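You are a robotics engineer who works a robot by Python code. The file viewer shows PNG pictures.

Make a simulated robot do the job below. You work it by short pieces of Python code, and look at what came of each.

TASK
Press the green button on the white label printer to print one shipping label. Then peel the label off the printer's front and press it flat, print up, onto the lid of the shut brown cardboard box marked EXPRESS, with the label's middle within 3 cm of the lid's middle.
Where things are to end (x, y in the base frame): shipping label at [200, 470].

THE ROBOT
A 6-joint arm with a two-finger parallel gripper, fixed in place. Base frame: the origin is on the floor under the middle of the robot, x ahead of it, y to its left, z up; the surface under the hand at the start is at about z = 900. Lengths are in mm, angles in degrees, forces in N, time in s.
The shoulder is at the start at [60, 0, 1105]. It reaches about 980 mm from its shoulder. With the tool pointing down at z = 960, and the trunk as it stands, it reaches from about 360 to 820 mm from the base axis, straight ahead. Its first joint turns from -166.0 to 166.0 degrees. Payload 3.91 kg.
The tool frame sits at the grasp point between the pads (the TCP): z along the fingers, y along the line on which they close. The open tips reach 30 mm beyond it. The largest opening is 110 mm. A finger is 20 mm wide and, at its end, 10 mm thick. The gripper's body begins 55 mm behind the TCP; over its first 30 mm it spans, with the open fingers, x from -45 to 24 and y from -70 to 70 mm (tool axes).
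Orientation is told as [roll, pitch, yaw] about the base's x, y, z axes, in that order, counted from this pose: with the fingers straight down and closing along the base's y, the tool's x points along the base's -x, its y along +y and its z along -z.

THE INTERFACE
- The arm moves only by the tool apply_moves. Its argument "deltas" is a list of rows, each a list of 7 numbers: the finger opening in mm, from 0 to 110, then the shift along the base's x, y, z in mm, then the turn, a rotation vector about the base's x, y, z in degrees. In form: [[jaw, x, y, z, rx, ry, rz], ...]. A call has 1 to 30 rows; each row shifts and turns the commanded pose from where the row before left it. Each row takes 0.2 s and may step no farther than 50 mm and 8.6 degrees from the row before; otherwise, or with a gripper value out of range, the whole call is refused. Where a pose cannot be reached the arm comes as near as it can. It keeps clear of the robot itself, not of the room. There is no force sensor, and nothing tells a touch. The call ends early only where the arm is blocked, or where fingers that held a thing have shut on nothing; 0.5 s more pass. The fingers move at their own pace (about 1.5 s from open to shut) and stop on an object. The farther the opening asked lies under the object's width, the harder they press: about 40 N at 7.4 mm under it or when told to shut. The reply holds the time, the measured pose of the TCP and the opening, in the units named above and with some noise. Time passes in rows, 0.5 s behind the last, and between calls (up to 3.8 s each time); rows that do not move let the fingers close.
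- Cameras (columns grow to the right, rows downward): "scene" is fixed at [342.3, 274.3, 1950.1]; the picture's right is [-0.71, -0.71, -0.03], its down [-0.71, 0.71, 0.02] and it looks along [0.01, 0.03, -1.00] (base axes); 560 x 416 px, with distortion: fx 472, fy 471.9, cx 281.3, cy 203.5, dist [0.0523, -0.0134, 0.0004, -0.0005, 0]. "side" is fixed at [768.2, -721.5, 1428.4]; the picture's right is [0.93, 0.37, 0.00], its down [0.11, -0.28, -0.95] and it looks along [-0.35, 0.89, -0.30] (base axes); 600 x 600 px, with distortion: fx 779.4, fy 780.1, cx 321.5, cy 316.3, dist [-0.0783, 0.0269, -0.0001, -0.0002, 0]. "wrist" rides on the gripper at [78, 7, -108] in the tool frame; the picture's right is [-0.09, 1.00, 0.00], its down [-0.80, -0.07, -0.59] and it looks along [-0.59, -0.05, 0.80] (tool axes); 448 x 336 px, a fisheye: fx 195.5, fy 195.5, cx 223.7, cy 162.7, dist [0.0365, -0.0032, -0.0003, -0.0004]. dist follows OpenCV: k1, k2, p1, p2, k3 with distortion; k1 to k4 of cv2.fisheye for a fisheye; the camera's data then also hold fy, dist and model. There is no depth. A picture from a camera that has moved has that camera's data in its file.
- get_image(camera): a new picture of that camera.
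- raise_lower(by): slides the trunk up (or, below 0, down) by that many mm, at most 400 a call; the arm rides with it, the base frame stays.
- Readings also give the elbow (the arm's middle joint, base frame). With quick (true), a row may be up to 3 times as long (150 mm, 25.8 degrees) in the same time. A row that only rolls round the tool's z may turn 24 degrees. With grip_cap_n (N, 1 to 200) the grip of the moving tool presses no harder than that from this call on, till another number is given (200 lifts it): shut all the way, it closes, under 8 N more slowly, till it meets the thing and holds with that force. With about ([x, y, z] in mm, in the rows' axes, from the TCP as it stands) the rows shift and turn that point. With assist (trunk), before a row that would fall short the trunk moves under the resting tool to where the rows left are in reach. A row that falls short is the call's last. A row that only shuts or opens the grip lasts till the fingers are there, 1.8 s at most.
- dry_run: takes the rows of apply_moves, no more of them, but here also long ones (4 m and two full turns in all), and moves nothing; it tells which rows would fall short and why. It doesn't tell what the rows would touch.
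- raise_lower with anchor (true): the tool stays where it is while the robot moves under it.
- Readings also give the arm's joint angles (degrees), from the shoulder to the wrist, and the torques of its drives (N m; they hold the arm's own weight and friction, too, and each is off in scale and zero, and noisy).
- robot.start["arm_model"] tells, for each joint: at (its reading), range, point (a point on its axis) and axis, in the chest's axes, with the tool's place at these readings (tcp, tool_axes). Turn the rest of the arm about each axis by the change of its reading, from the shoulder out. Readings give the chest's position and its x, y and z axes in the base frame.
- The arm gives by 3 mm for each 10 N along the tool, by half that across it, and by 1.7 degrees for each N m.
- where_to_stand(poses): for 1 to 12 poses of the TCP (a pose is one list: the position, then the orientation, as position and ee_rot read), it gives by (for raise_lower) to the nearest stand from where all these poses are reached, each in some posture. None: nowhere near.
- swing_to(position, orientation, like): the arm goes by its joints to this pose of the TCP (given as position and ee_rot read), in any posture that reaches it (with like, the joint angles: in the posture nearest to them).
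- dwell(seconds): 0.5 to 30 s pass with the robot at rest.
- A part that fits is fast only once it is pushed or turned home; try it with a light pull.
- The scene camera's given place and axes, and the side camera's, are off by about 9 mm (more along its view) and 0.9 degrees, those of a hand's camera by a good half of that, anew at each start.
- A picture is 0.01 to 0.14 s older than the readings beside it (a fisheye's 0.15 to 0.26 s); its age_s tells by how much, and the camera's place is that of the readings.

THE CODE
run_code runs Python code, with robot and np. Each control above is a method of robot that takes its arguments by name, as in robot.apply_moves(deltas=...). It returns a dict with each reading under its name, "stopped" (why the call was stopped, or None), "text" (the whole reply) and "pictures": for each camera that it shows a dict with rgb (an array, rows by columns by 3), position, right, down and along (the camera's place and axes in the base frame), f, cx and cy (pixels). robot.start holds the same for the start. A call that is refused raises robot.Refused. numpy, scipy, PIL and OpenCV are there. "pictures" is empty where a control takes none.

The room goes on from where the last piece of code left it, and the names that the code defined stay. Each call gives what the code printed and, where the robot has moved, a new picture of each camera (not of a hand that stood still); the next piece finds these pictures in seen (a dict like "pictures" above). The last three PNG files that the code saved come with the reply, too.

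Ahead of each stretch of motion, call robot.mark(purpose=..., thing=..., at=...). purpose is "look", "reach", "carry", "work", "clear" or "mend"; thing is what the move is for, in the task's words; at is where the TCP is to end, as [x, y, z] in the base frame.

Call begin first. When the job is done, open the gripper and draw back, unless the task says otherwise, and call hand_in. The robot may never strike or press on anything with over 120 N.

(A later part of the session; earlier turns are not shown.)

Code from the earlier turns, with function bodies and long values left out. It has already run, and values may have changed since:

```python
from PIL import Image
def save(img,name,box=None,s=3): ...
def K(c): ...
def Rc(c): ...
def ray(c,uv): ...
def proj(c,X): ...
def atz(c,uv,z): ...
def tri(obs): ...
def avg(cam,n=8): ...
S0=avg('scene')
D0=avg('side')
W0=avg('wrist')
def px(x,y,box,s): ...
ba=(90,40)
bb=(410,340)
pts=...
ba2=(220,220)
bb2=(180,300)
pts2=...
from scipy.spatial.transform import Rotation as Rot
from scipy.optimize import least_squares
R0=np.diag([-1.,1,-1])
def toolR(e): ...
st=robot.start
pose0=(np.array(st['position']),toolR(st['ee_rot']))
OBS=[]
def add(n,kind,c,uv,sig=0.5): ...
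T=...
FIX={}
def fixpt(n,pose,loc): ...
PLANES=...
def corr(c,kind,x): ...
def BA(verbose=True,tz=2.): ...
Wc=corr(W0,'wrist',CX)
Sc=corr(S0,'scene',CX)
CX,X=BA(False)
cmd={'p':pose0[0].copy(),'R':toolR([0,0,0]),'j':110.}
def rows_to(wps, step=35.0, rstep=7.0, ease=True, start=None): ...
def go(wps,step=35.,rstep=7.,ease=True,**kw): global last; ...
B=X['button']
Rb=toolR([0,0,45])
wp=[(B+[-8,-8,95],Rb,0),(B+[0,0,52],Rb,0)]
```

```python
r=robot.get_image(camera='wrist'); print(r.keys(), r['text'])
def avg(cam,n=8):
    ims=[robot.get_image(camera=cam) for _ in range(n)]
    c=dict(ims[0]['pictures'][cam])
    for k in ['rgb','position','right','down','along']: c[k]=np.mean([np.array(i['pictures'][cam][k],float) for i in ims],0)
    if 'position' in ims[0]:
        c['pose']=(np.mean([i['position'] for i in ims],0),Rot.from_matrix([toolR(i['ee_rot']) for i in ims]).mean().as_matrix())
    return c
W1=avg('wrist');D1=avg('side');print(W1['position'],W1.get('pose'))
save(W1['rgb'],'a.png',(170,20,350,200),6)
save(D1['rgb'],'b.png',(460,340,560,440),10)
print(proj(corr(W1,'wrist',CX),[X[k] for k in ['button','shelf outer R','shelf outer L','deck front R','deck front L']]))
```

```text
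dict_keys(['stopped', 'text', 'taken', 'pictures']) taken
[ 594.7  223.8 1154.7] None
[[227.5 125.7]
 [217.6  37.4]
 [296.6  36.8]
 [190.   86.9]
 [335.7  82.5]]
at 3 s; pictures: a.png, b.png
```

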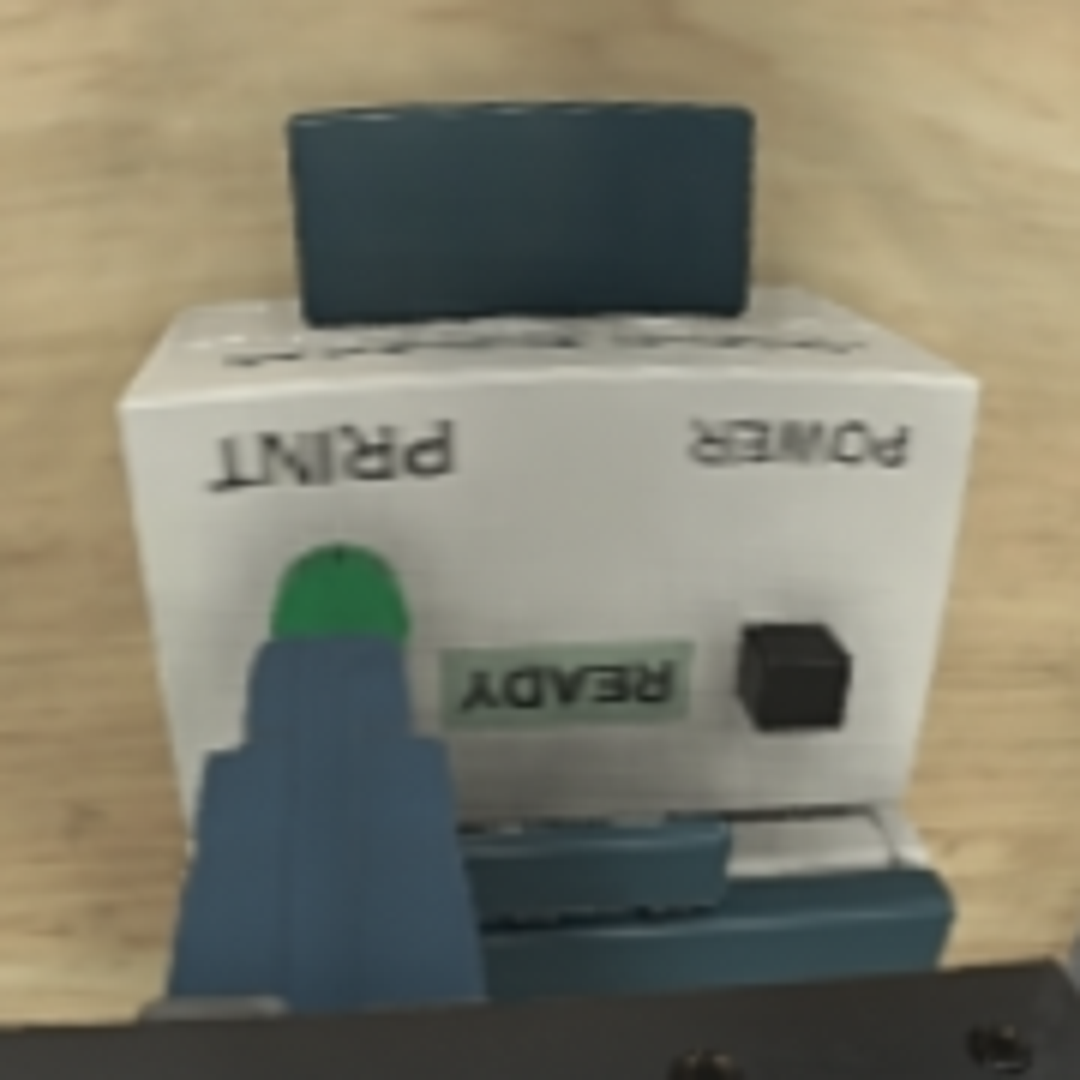

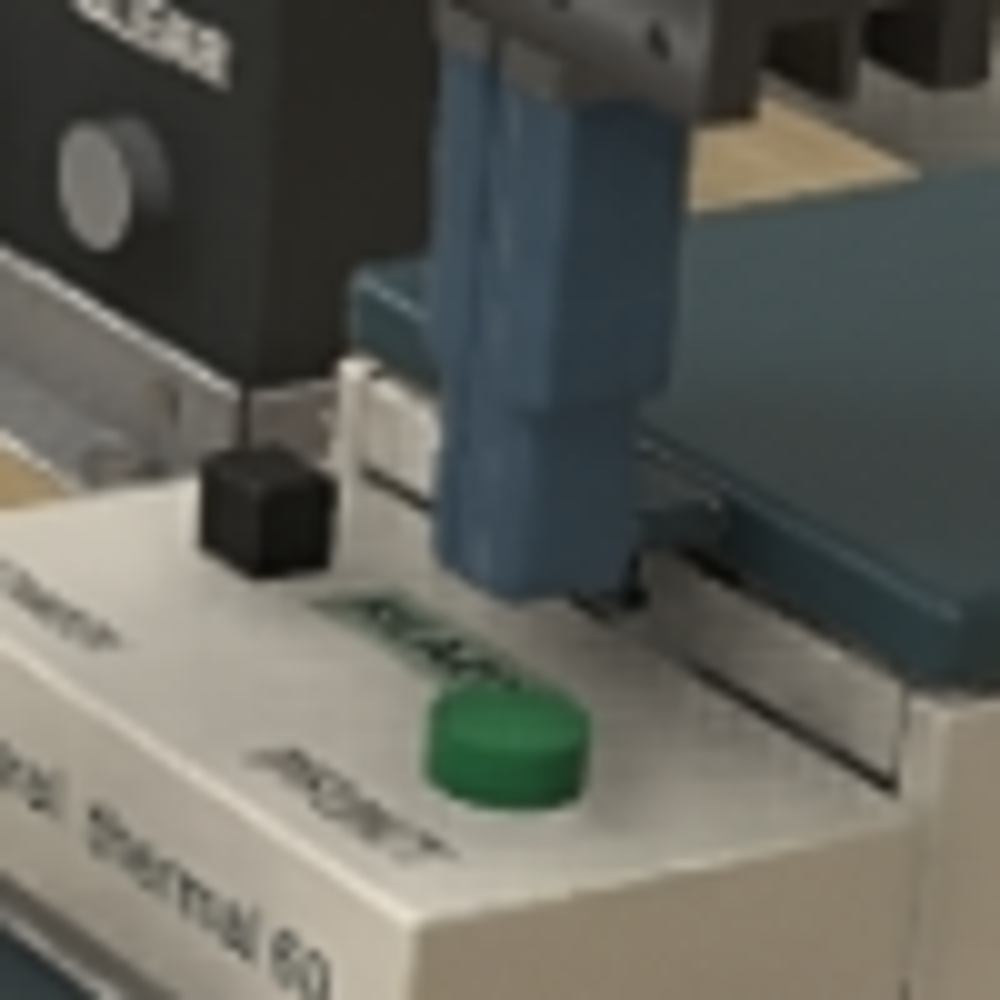

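```python
pose1=(np.array(last['position']),toolR(last['ee_rot']))
for k,uv in {'shelf outer R':(288,119),'shelf outer L':(754,110),'deck front R':(118,406),'deck front L':(979,381)}.items(): add(k,'wrist',W1,px(*uv,(170,20),6),1.0)
fixpt('g1',pose1,(9.5,0,30)); add('g1','wrist',W1,px(332,638,(170,20),6),0.8)
fixpt('g2',pose1,(9,-9,30)); add('g2','side',D1,px(512,603,(460,340),10),0.8)
CX,X=BA()
print(proj(corr(D1,'side',CX),[pose1[0]+pose1[1]@np.array(l) for l in [(10,10,30),(10,-10,30),(-10,-10,30)]]+[X['button']])*10-[4595,3395])
```

```text
res g1 wrist [-0.7  1.8]
cost 17.87922014905733 [-4.1, 8.17, -8.74, 0.63, 0.19, -0.09, -5.83, -4.27, 0.43, 0.08, -0.29, 0.48, -1.16, 0.4, -1.29, -0.01, 0.04, 0.42]
button [654.4 274.6 993.2]
deck front L [553.6 323.3 982.1]
deck front R [650.2 226.9 982.2]
k1 [494.2 469.1 898.8]
k2 [405.5 384.7 898.7]
k3 [331.6 356.6 898.7]
k4 [449.2 209.8 898.7]
k5 [559.5 156.  898.8]
k6 [780.  158.3 898.6]
k7 [449.2 424.2 898.7]
k8 [189.5 336.5 898.7]
lid BL [167.8 607.8 976.7]
lid BR [344.3 447.1 976.7]
lid FL [ 51.3 478.9 977.2]
lid FR [228.1 319.5 976.9]
lid back L [ 698.7  469.4 1012.2]
lid front L [ 614.   383.3 1012. ]
lid front R [ 711.2  287.2 1011.9]
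plA [624.3  54.5 898.7]
plB [576.9  -4.  898.5]
power [610.2 336.7 998.9]
shelf outer L [545.  276.1 940.7]
shelf outer R [602.4 217.9 940.6]
sq1 [238.8 355.4 977.3]
sq2 [297.4 419.7 977.7]
sq3 [222.  488.9 976.9]
sq4 [163.7 423.9 977.2]
[[421.9 554.1]
 [511.7 608.3]
 [632.5 584.4]
 [507.4 714.6]]
at 3 s; pictures: none, as the robot has not moved
```

```python
robot.mark(purpose='work',thing='green button on the label printer',at=[654,274,1016])
rows=[[0,0,0,-10,0,0,0],[0,0,0,-9,0,0,0],[0,0,0,-6,0,0,0],[0,0,0,-5,0,0,0],[0,0,0,0,0,0,0],[0,0,0,0,0,0,0],[0,0,0,12,0,0,0],[0,-4,-4,20,0,0,0],[0,-8,-8,10,0,0,0]]
last=robot.apply_moves(deltas=rows); cmd['p']=cmd['p']+np.sum(rows,0)[1:4]; print(cmd['p'],last['text'])
```

```text
[ 640.4  262.3 1058.3] clock: 5.2
position: [641.9, 262.1, 1057.9]
ee_rot: [-0.2, -0.1, 45.1]
opening: 0.1
joint angles: [-24.3, 40.2, 0.0, 75.0, -0.1, 64.7, -20.8]
joint torques: [-1.01, -23.84, -0.09, -8.64, -0.05, 0.11, -0.03]
elbow: [323.0, 120.0, 1385.8]
joints allow a turn about the tool's z of: [190.0, -150.0]
trunk travel left (down, up): [-530.0, 80.0]
chest position: [0.4, 1.6, 1104.9]
chest axes: [[1.0, 0.0001, -0.0003], [-0.0001, 1.0, -0.0002], [0.0003, 0.0002, 1.0]]
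at 5 s; pictures: scene, wrist, side
```

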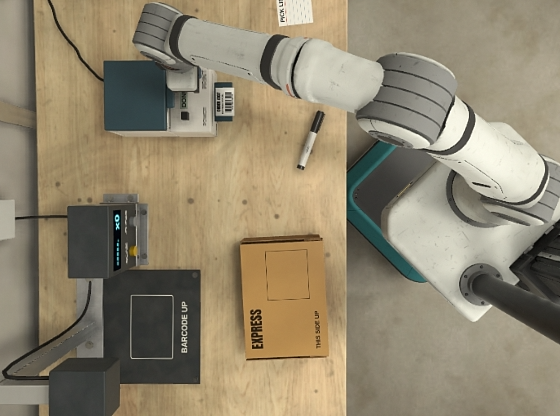

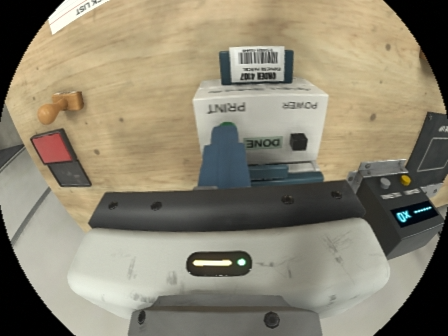

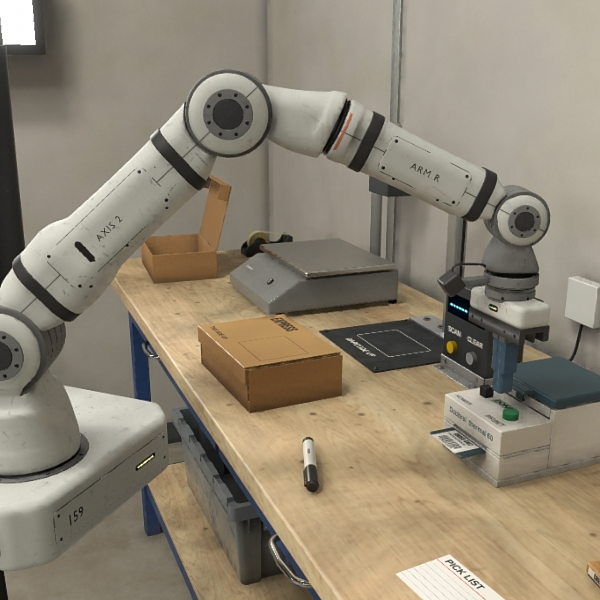

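```python
W2=avg('wrist');D2=avg('side');S2=avg('scene')
save(W2['rgb'],'a.png',(205,30,305,100),11)
save(D2['rgb'],'b.png',(420,410,500,475),14)
save(S2['rgb'],'c.png',(200,70,270,135),14)
```

```text
at 5 s; pictures: a.png, b.png, c.png
```

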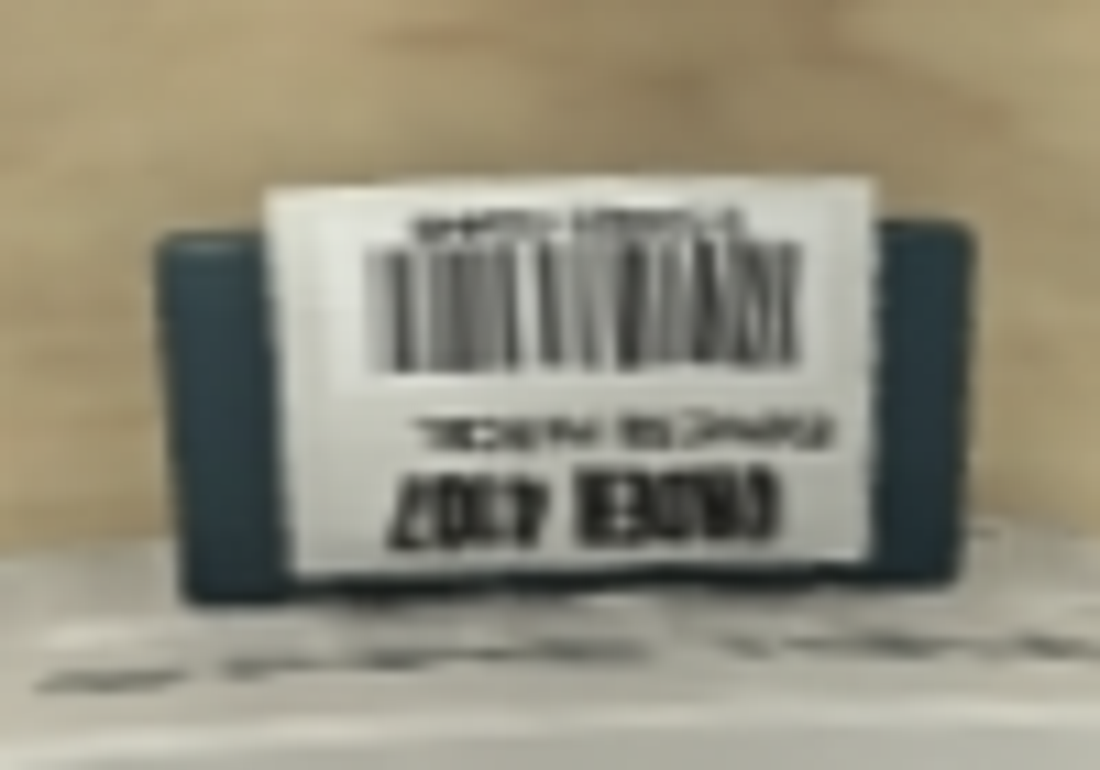

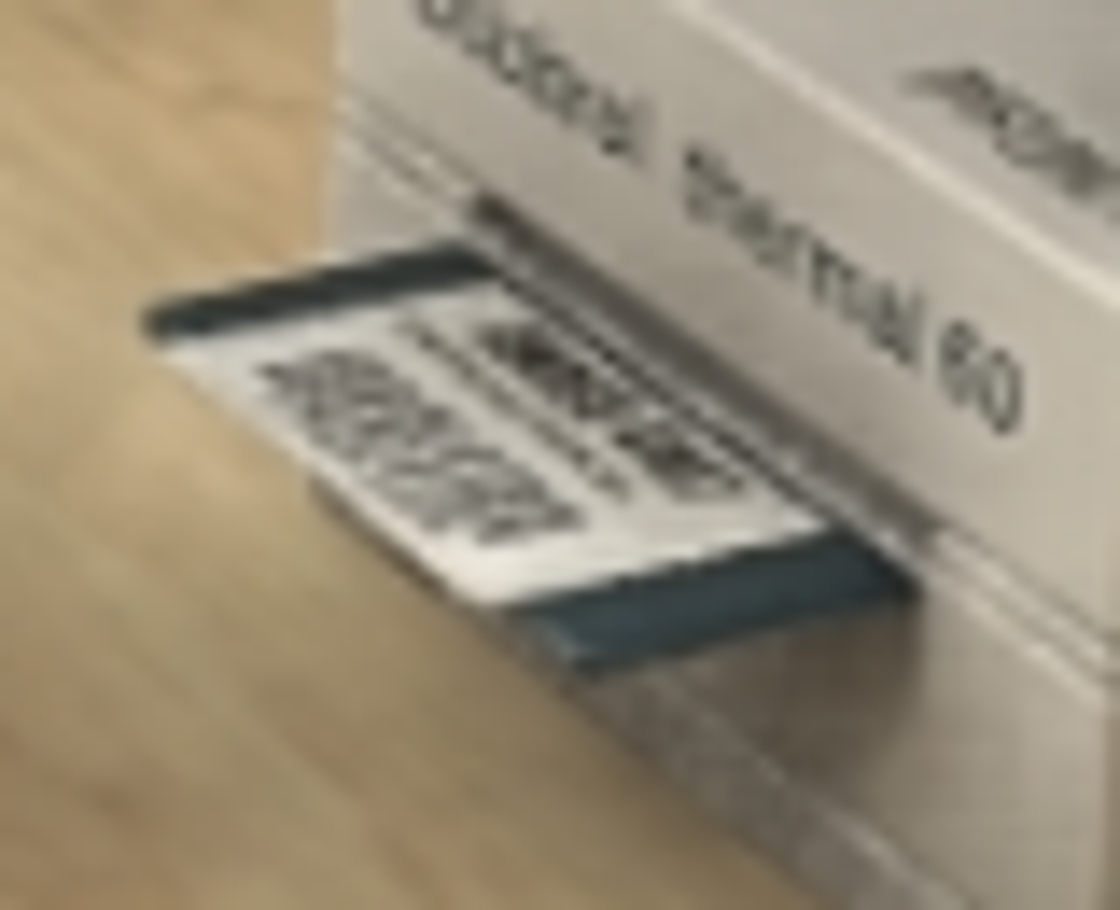

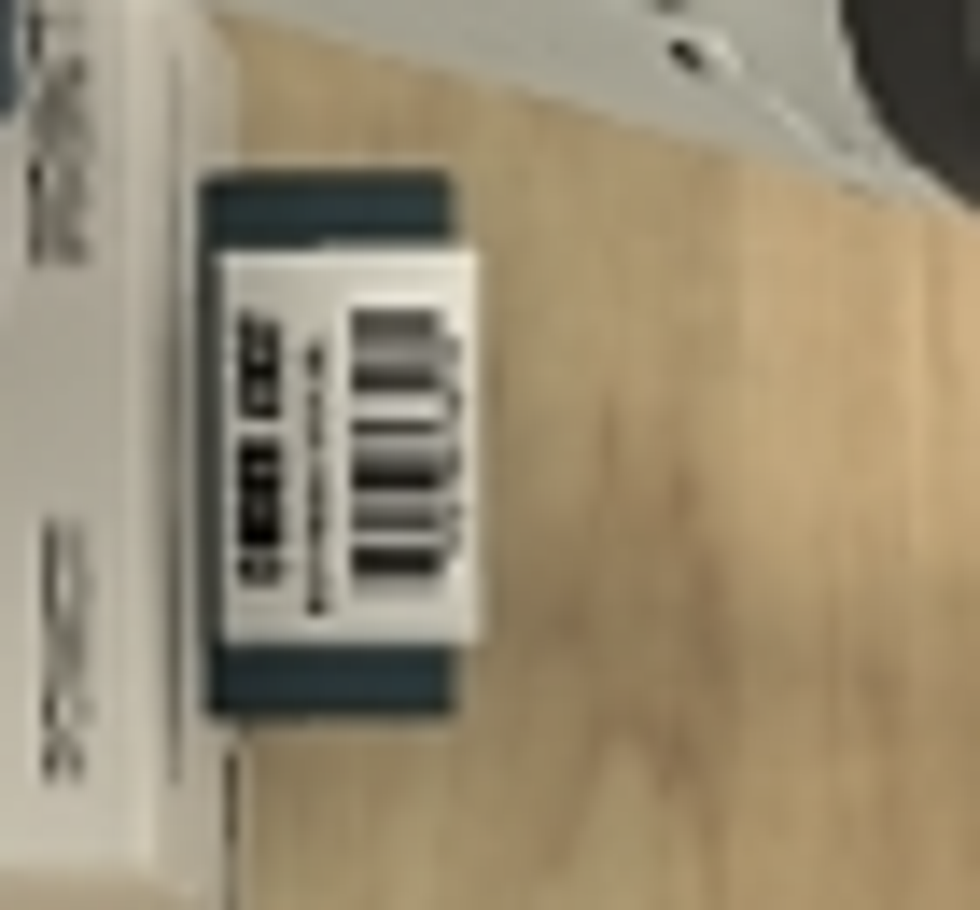

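```python
L3={'lab outer R':((266,189),(484,607),(478,248)),'lab outer L':((877,176),(150,347),(482,645)),'lab inner R':((293,577),(833,525),(219,252)),'lab inner L':((867,560),(492,281),(223,644)),
'shelf outer R':((156,238),None,None),'shelf outer L':((976,224),None,None),'shelf inner R':((184,605),(922,592),(200,176)),'shelf inner L':((960,585),(455,238),(207,718))}
for k,(a,b,c) in L3.items():
    add(k,'wrist',W2,px(*a,(205,30),11),0.7)
    if b: add(k,'side',D2,px(*b,(420,410),14)); add(k,'scene',S2,px(*c,(200,70),14))
CX,X=BA(False)
u=np.array([1,1,0])/2**.5; v=np.array([-1,1,0])/2**.5
for k in L3: print(k,X[k],np.array([X[k]@u,X[k]@v]))
print(CX)
D2b=avg('side',40)
im=Image.fromarray(D2b['rgb'].astype(np.uint8)).crop((425,418,495,465)); im.resize((70*16,47*16),Image.NEAREST).save('a.png')
im=Image.fromarray(D1['rgb'].astype(np.uint8)).crop((425,418,495,465)); im.resize((70*16,47*16),Image.NEAREST).save('b.png')
```

```text
lab outer R [590.6 222.2 943. ] [ 574.7 -260.5]
lab outer L [547.3 264.9 943.4] [ 574.4 -199.7]
lab inner R [618.9 250.7 943.5] [ 614.9 -260.4]
lab inner L [576.2 293.3 943.2] [ 614.9 -200. ]
shelf outer R [601.9 217.5 941. ] [ 579.4 -271.8]
shelf outer L [544.  276.1 941. ] [ 579.9 -189.4]
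shelf inner R [629.2 244.4 941.3] [ 617.7 -272.1]
shelf inner L [570.4 303.  942.7] [ 617.6 -189.1]
[-3.9  8.4 -8.   0.6  0.2 -0.  -4.9 -4.4  1.5  0.1 -0.2  0.5 -1.4  0.4
 -0.7 -0.  -0.   0.5]
at 5 s; pictures: a.png, b.png
```

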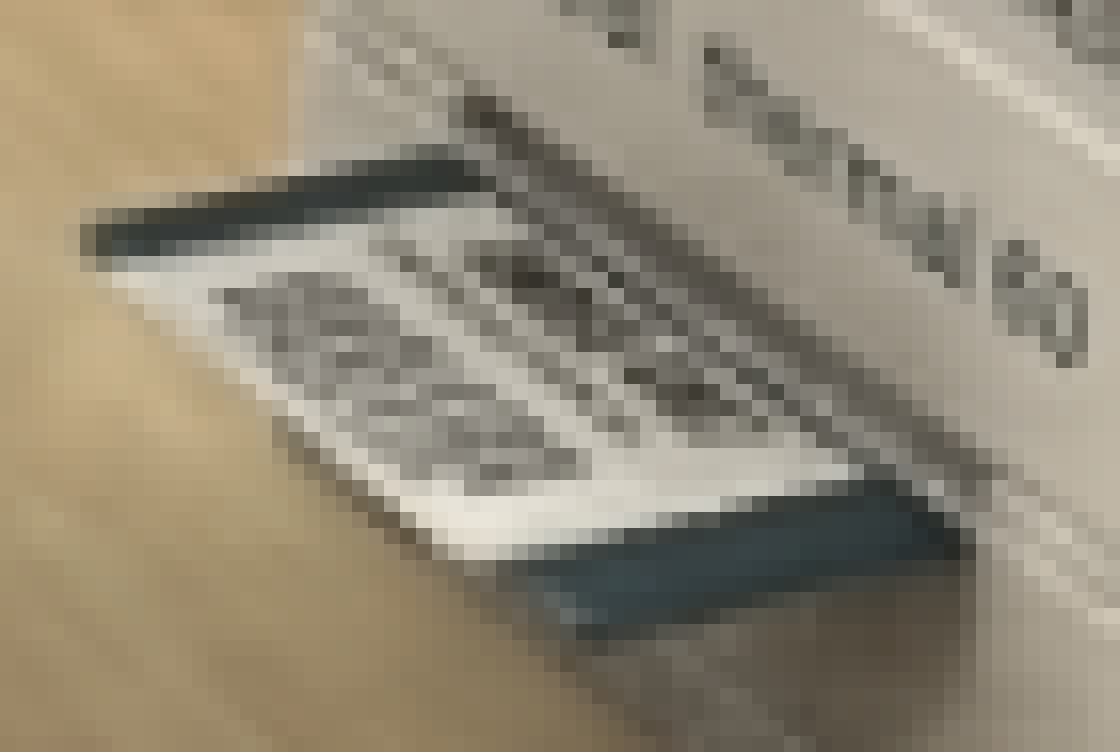

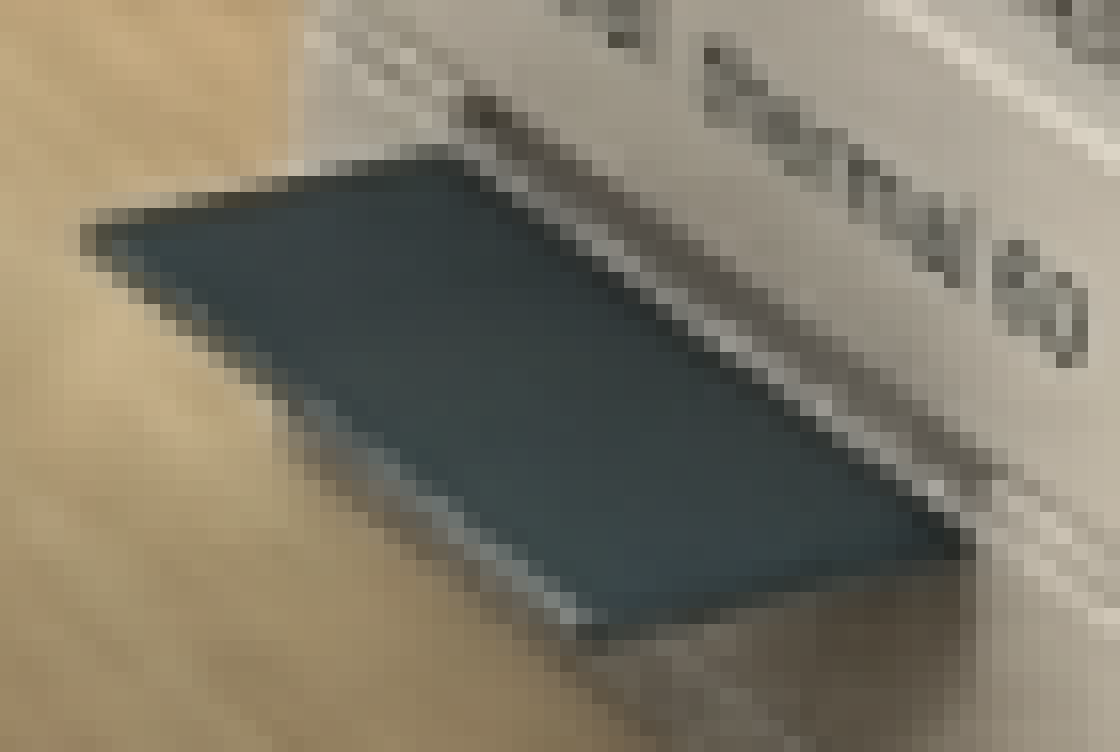

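```python
from scipy.ndimage import map_coordinates
def uvz(a,b,z): return np.multiply.outer(a,u)+np.multiply.outer(b,v)+np.multiply.outer(z,[0,0,1.])
def prof(c,kind,us,vs,z,ch=0):
    cc=corr(c,kind,CX);out=[]
    for vv in vs:
        p=proj(cc,uvz(us,np.full_like(us,vv),np.full_like(us,z)))
        out.append(map_coordinates(c['rgb'][...,ch],[p[:,1],p[:,0]],order=1).mean())
    return np.array(out)
vs=np.arange(-285,-175,.25);us=np.arange(586,608,.3)
for nm,c,kind in [('side',D2b,'side'),('side0',D1,'side'),('scene',S2,'scene'),('wrist',W2,'wrist')]:
    p=prof(c,kind,us,vs,942.); g=np.gradient(p); out=[]
    for lo,hi,s in [(-282,-267,-1),(-266,-252,1),(-205,-193,-1),(-193,-183,1)]:
        m=(vs>lo)&(vs<hi); w=np.clip(s*g[m],0,None); w=np.where(w>.3*w.max(),w,0); out.append((w*vs[m]).sum()/w.sum())
    print(nm,np.round(out,2).tolist())
    d=ray(corr(c,kind,CX),proj(corr(c,kind,CX),uvz(597,-230,942.))[0])[1]; print(' dv/dz',d@v/-d[2])
    if kind=='side': print(prof(c,kind,us,np.arange(-282,-254,1.),942.,2))
```

```text
side [-274.57, -258.59, -197.95, -189.09]
 dv/dz 1.6708909605131206
[ 66.   66.6  67.4  68.1  69.   69.5  68.1  64.8  60.4  57.3  56.9  58.8
  61.6  64.4  66.6  68.   68.4  68.   66.6  64.2  62.6  65.3  79.5 109.9
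 148.6 178.3 190.5 191.4]
side0 [-274.4, -263.57, -194.97, -189.08]
 dv/dz 1.670890960513123
[63.5 63.9 64.5 65.3 66.5 67.7 67.1 64.5 60.9 58.3 57.9 59.6 62.3 65.
 67.  68.4 68.9 69.1 69.1 69.1 69.  69.  69.  68.8 68.5 68.3 68.2 68. ]
scene [-272.37, -260.92, -201.18, -189.18]
 dv/dz -0.18711936170395185
wrist [-272.22, -260.62, -199.08, -188.67]
 dv/dz 0.14557779398325432
at 5 s; pictures: none, as the robot has not moved
```

```python
off=np.array([1.8,-0.3,-0.7])  # measured minus commanded
Lc=uvz(593.5,-230.4,942.)
robot.mark(purpose='reach',thing='shipping label',at=(Lc+[0,0,30]).tolist())
go([(Lc+[12,2,104]-off,Rb,70),(Lc+[0,0,80]-off,Rb,70),(Lc+[0,0,36]-off,Rb,70)],step=20)
pose3=(np.array(last['position']),toolR(last['ee_rot']))
print([robot.get_image(camera='wrist')['pictures']['wrist']['position'] for _ in range(4)])
W3=avg('wrist');D3=avg('side',20)
save(W3['rgb'],'a.png',(150,80,310,200),7)
save(D3['rgb'],'b.png',(415,395,495,470),14)
```

```text
cmd [580.8 257.1 978.7] 8 rows
clock: 7.2
position: [583.0, 257.9, 978.5]
ee_rot: [-0.2, -0.1, 45.1]
opening: 70.2
joint angles: [-26.3, 38.1, 0.0, 92.6, -0.2, 49.1, -18.6]
joint torques: [-1.17, -21.92, 0.0, -7.08, 0.06, -0.04, -0.03]
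elbow: [305.5, 123.1, 1394.3]
joints allow a turn about the tool's z of: [190.0, -150.0]
trunk travel left (down, up): [-530.0, 80.0]
chest position: [0.1, 1.4, 1104.9]
chest axes: [[1.0, 0.0001, -0.0001], [-0.0001, 1.0, 0.0], [0.0001, 0.0, 1.0]]
[array([ 522.5,  209.1, 1087.6]), array([ 522.5,  209.1, 1087.6]), array([ 522.5,  209.1, 1087.6]), array([ 522.5,  209.1, 1087.6])]
at 7 s; pictures: scene, wrist, side, a.png, b.png
```

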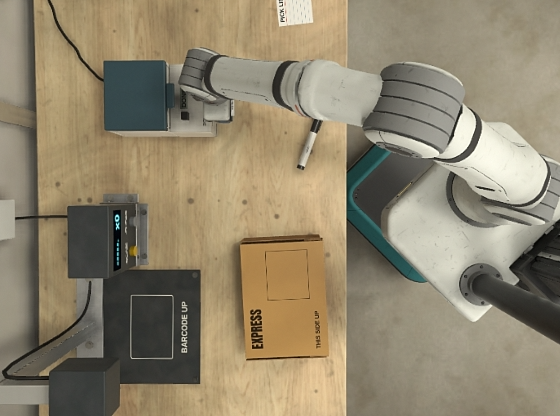

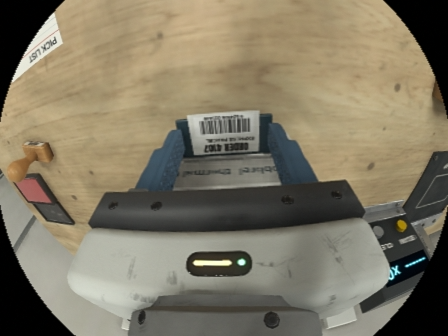

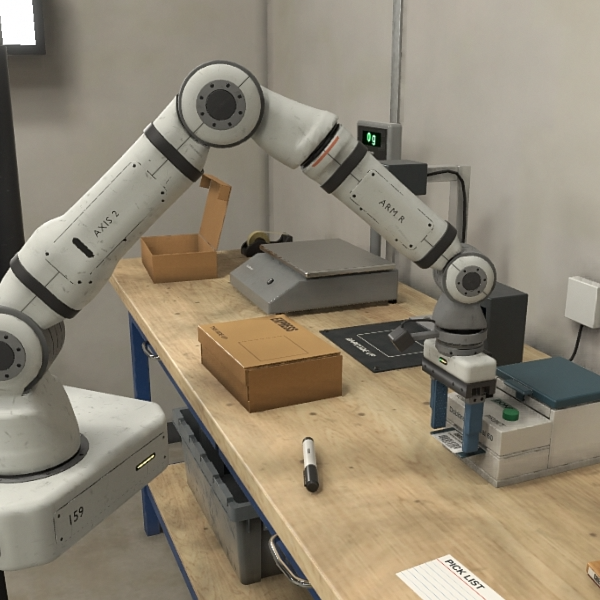

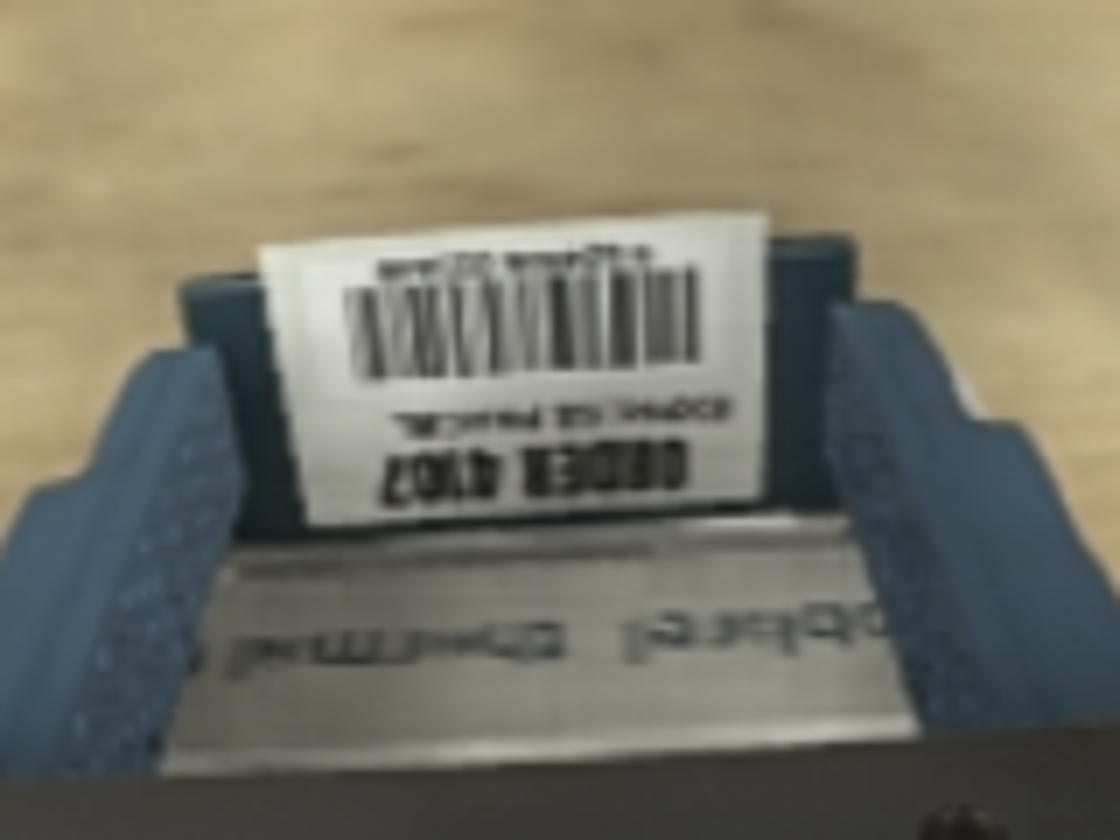

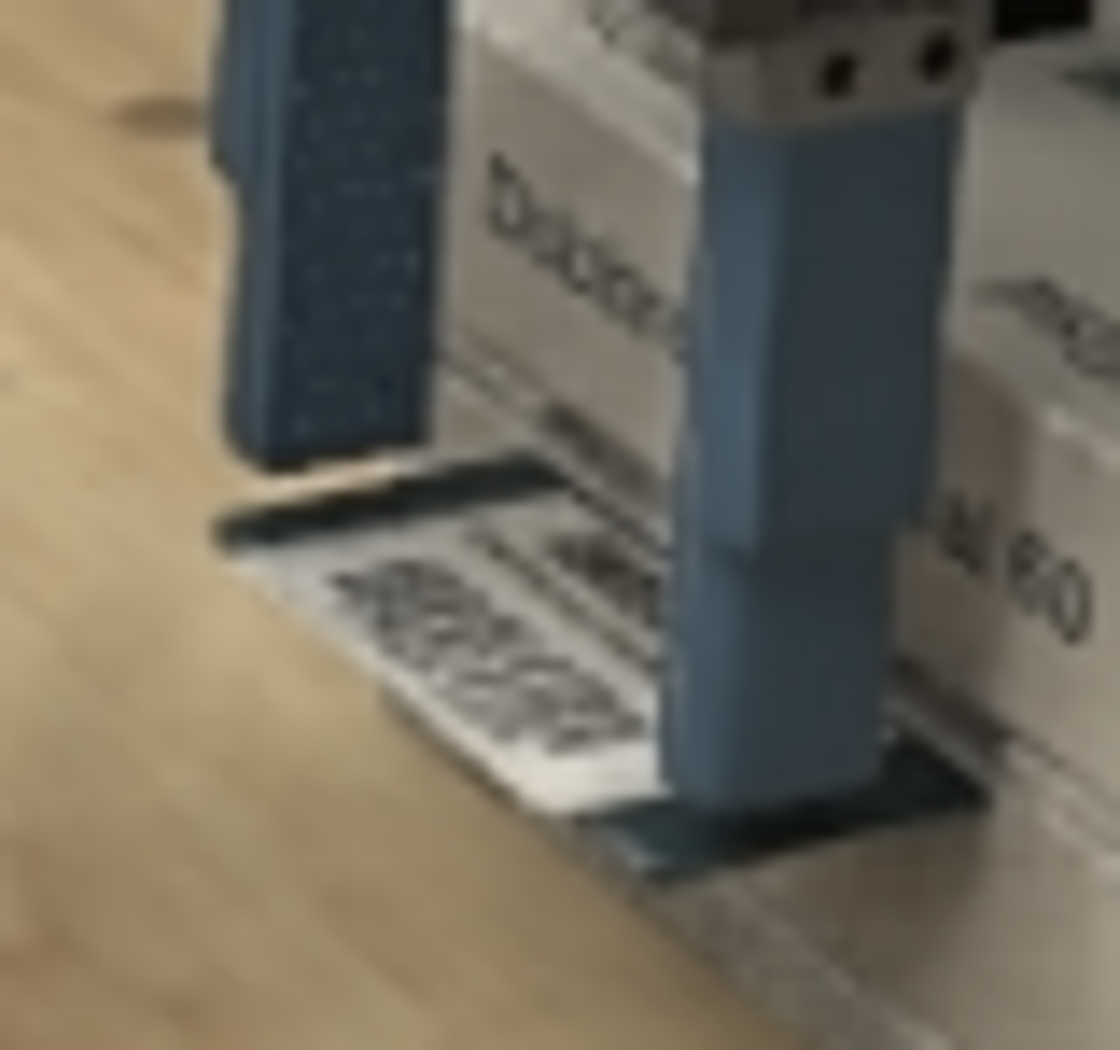

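```python
def wcam_tool():
    c=corr(W3,'wrist',CX); R=pose3[1]; c2=dict(c); c2['position']=R.T@(c['position']-pose3[0])
    for k in ['right','down','along']: c2[k]=R.T@c[k]
    return c2
WT=wcam_tool()
def labpose(uvs,flat=False):
    M=np.array([[20,-30,0],[20,30,0],[-20,-30,0],[-20,30,0.]])
    f=lambda x: np.r_[(proj(WT,Rot.from_rotvec(np.radians(x[3:])).apply(M)+x[:3])-uvs).ravel(),x[3:5]*(10 if flat else 0)]
    s=least_squares(f,[0,0,33,0,0,0]); return s.x,s.fun
uvs=np.array([px(*p,(150,80),7) for p in [(258,248),(769,211),(309,528),(761,497)]])
print(labpose(uvs),labpose(uvs,True))
for p in [(216,345),(246,490),(832,303),(826,450)]: print(atz(WT,px(*p,(150,80),7),30))
Dc=corr(D3,'side',CX)
for p in [(268,474),(425,440)]:
    o,d=ray(Dc,px(*p,(415,395),14)); t=((pose3[0]@v+35)-o@v)/(d@v); q=o+t*d; print(q,q@u,pose3[0]@u,pose3[0]@v)
```

```text
(array([-1.4,  0.2, 39.7,  1.4,  0.1,  0.6]), array([ 0. ,  0. , -0. ,  0. , -0.1, -0. ,  0.1, -0. ,  0. ,  0. ])) (array([-1.4,  0.1, 39.6,  0. ,  0. ,  0.2]), array([-0.1, -0.1, -0.2,  0.1,  0.1, -0.2,  0.3,  0.2,  0. ,  0. ]))
[ 11.  -34.4  30. ]
[ -9.  -34.6  30. ]
[10.8 36.1 30. ]
[-8.7 36.1 30. ]
[549.7 274.1 948.8] 582.4476333288179 594.6060922997677 -229.8804145637466
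[562.9 287.3 949.1] 601.1223924163178 594.6060922997677 -229.8804145637466
at 7 s; pictures: none, as the robot has not moved
```

```python
n3={'lab outer R':(258,248),'lab outer L':(769,211),'lab inner R':(309,528),'lab inner L':(761,497),'shelf outer R':(178,283),'shelf outer L':(858,232)}
c2=corr(W2,'wrist',CX);c3=corr(W3,'wrist',CX)
for k,p in n3.items():
    a=atz(c3,px(*p,(150,80),7),X[k][2]); b=atz(c2,px(*L3[k][0],(205,30),11),X[k][2]); t=tri([(c3,px(*p,(150,80),7)),(c2,px(*L3[k][0],(205,30),11))])
    print(k,np.array([a@u,a@v]),np.array([b@u,b@v]),np.array([t[0]@u,t[0]@v,t[0][2]]),t[1][0])
print(W2['position'],W3['position'],W2['along']*100,W3['along']*100)
```

```text
lab outer R [ 574.5 -258.8] [ 574.3 -260.4] [ 574.8 -259.9  941. ] 0.708449202788548
lab outer L [ 574.2 -200.5] [ 574.3 -199.4] [ 574.  -200.1  944.4] 0.48381421797404023
lab inner R [ 613.3 -259. ] [ 614.8 -260.5] [ 615.9 -260.3  939.3] 0.28434404237688826
lab inner L [ 613.  -200.9] [ 615.1 -199.6] [ 615.6 -199.5  939.9] 0.8633206586307985
shelf outer R [ 578.7 -269.8] [ 578.6 -271.7] [ 579.2 -271.2  938.5] 0.7887101123021816
shelf outer L [ 578.2 -189.5] [ 579.1 -188.1] [ 578.9 -188.5  940. ] 0.784827640031047
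[ 582.9  213.  1167.5] [ 522.5  209.1 1087.6] [ 45.8  38.1 -80.3] [ 45.7  38.1 -80.3]
at 7 s; pictures: none, as the robot has not moved
```

```python
def rel(rows,**kw):
    global last
    last=robot.apply_moves(deltas=[list(map(float,r)) for r in rows],**kw)
    for r in rows:
        cmd['p']=cmd['p']+np.array(r[1:4]); cmd['R']=Rot.from_rotvec(np.radians(r[4:])).as_matrix()@cmd['R']; cmd['j']=r[0]
    print('cmd',cmd['p']); print({k:last[k] for k in ['stopped','clock','position','ee_rot','opening','joint torques']})
def look():
    global W,D
    W=avg('wrist');D=avg('side',12)
    save(W['rgb'],'a.png',(150,80,310,200),7)
    c=proj(corr(D,'side',CX),np.array(last['position'])-[0,0,30])[0].astype(int); print('side crop',c[0]-40,c[1]-40)
    save(D['rgb'],'b.png',(c[0]-40,c[1]-40,c[0]+40,c[1]+35),14)
rel([[70,0,0,-4.5,.1,.1,0],[70,0,0,-3,0,0,0],[70,0,0,0,0,0,0]])
look()
```

```text
cmd [580.8 257.1 971.2]
{'stopped': None, 'clock': 7.9, 'position': [582.1, 256.3, 974.2], 'ee_rot': [0.1, -0.2, 45.1], 'opening': 70.2, 'joint torques': [-0.78, -19.58, -0.17, -5.96, -0.06, -0.17, -0.07]}
side crop 413 400
at 8 s; pictures: scene, wrist, side, a.png, b.png
```

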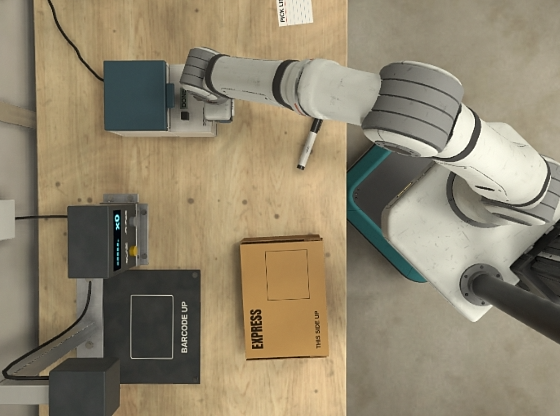

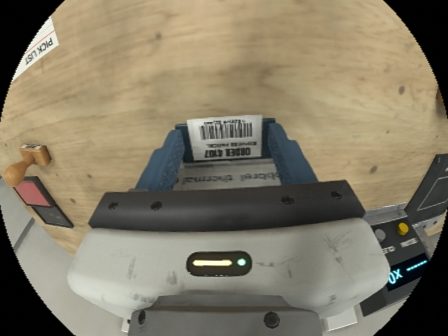

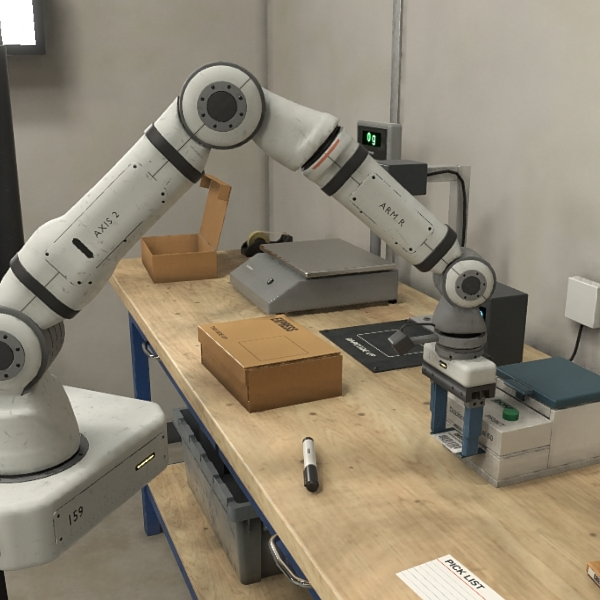

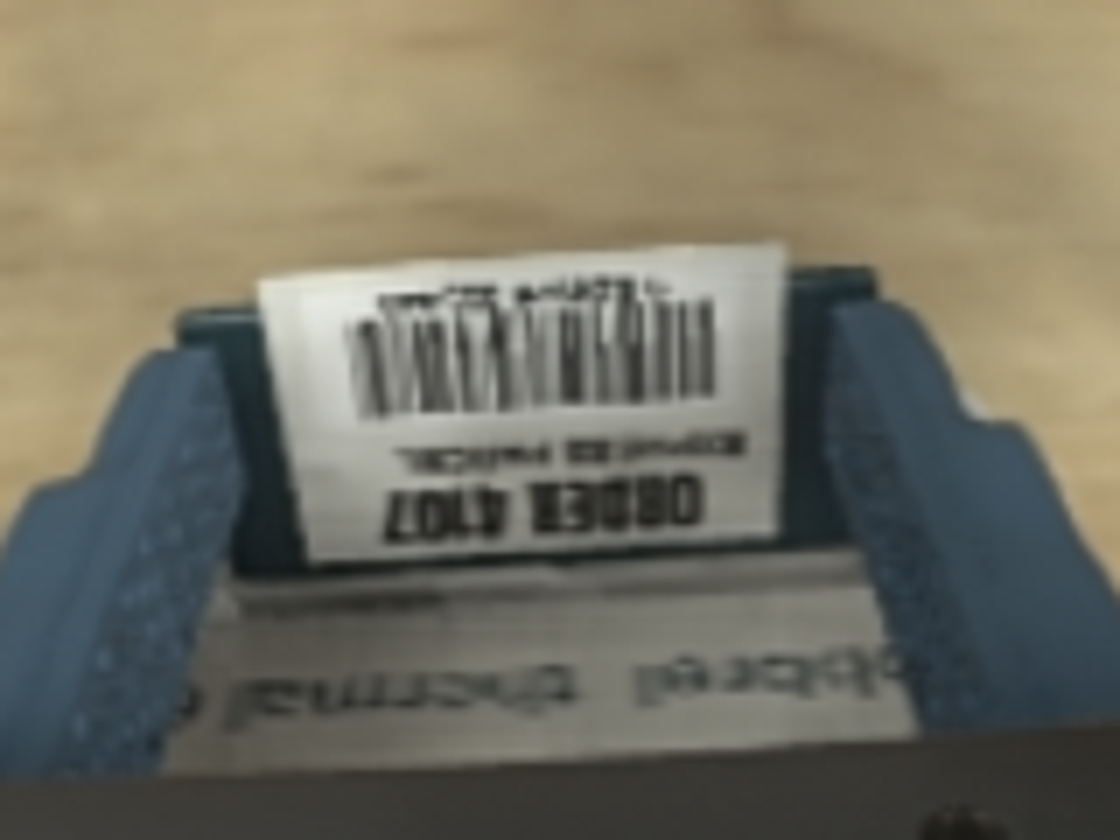

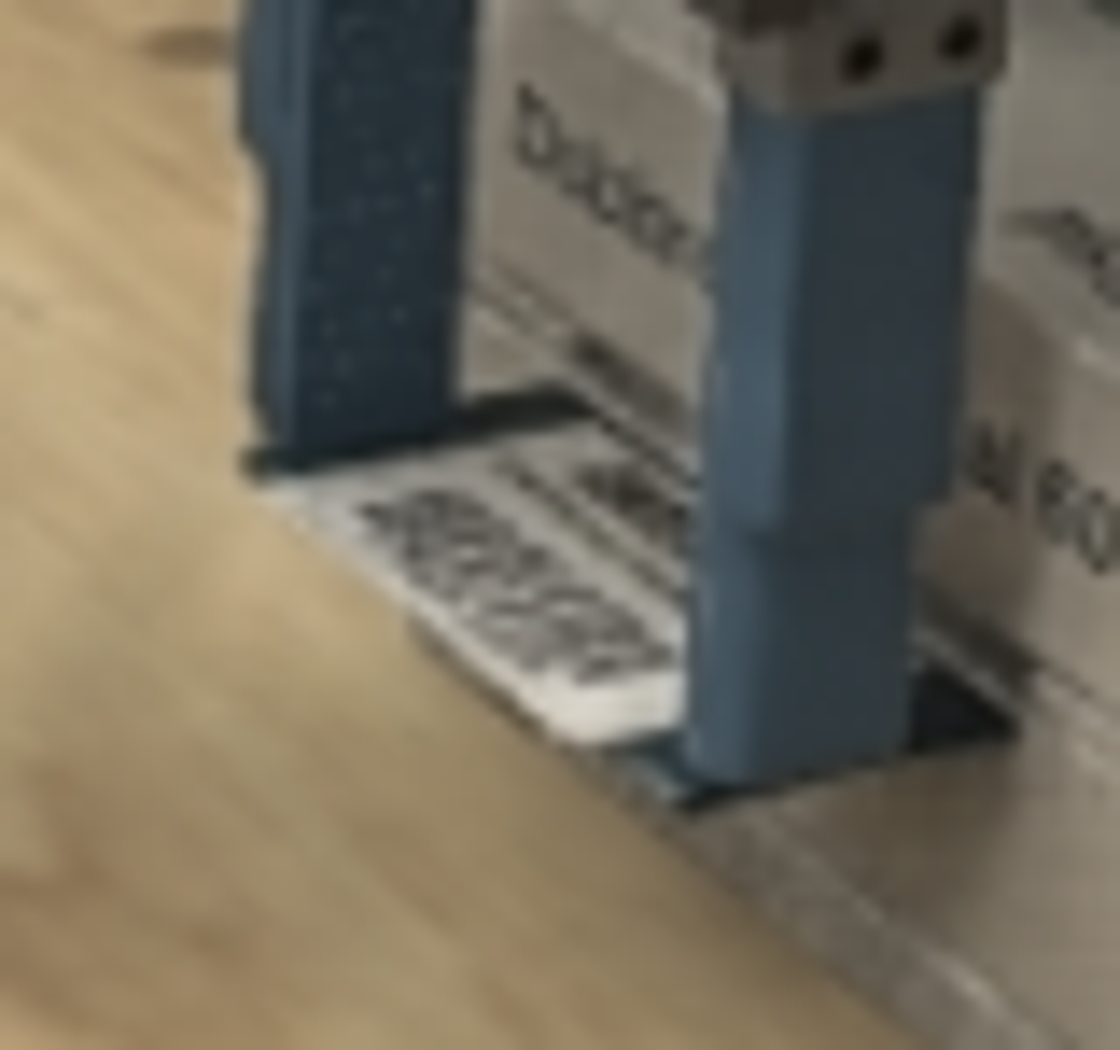

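```python
last=robot.dwell(seconds=0.5); print(last['text'])
Dp=D;Wp=W
look()
```

```text
clock: 8.4
position: [582.1, 256.4, 974.2]
ee_rot: [0.0, -0.1, 45.1]
opening: 70.1
joint angles: [-26.1, 38.5, 0.0, 92.8, 0.1, 48.6, -18.9]
joint torques: [-0.72, -19.19, -0.58, -6.23, -0.08, -0.18, -0.09]
elbow: [306.7, 121.4, 1395.0]
trunk travel left (down, up): [-530.0, 80.0]
chest position: [-0.0, 0.0, 1105.2]
chest axes: [[1.0, 0.0001, 0.0004], [-0.0001, 1.0, 0.0], [-0.0004, 0.0, 1.0]]
side crop 413 400
at 8 s; pictures: scene, wrist, side, a.png, b.png
```

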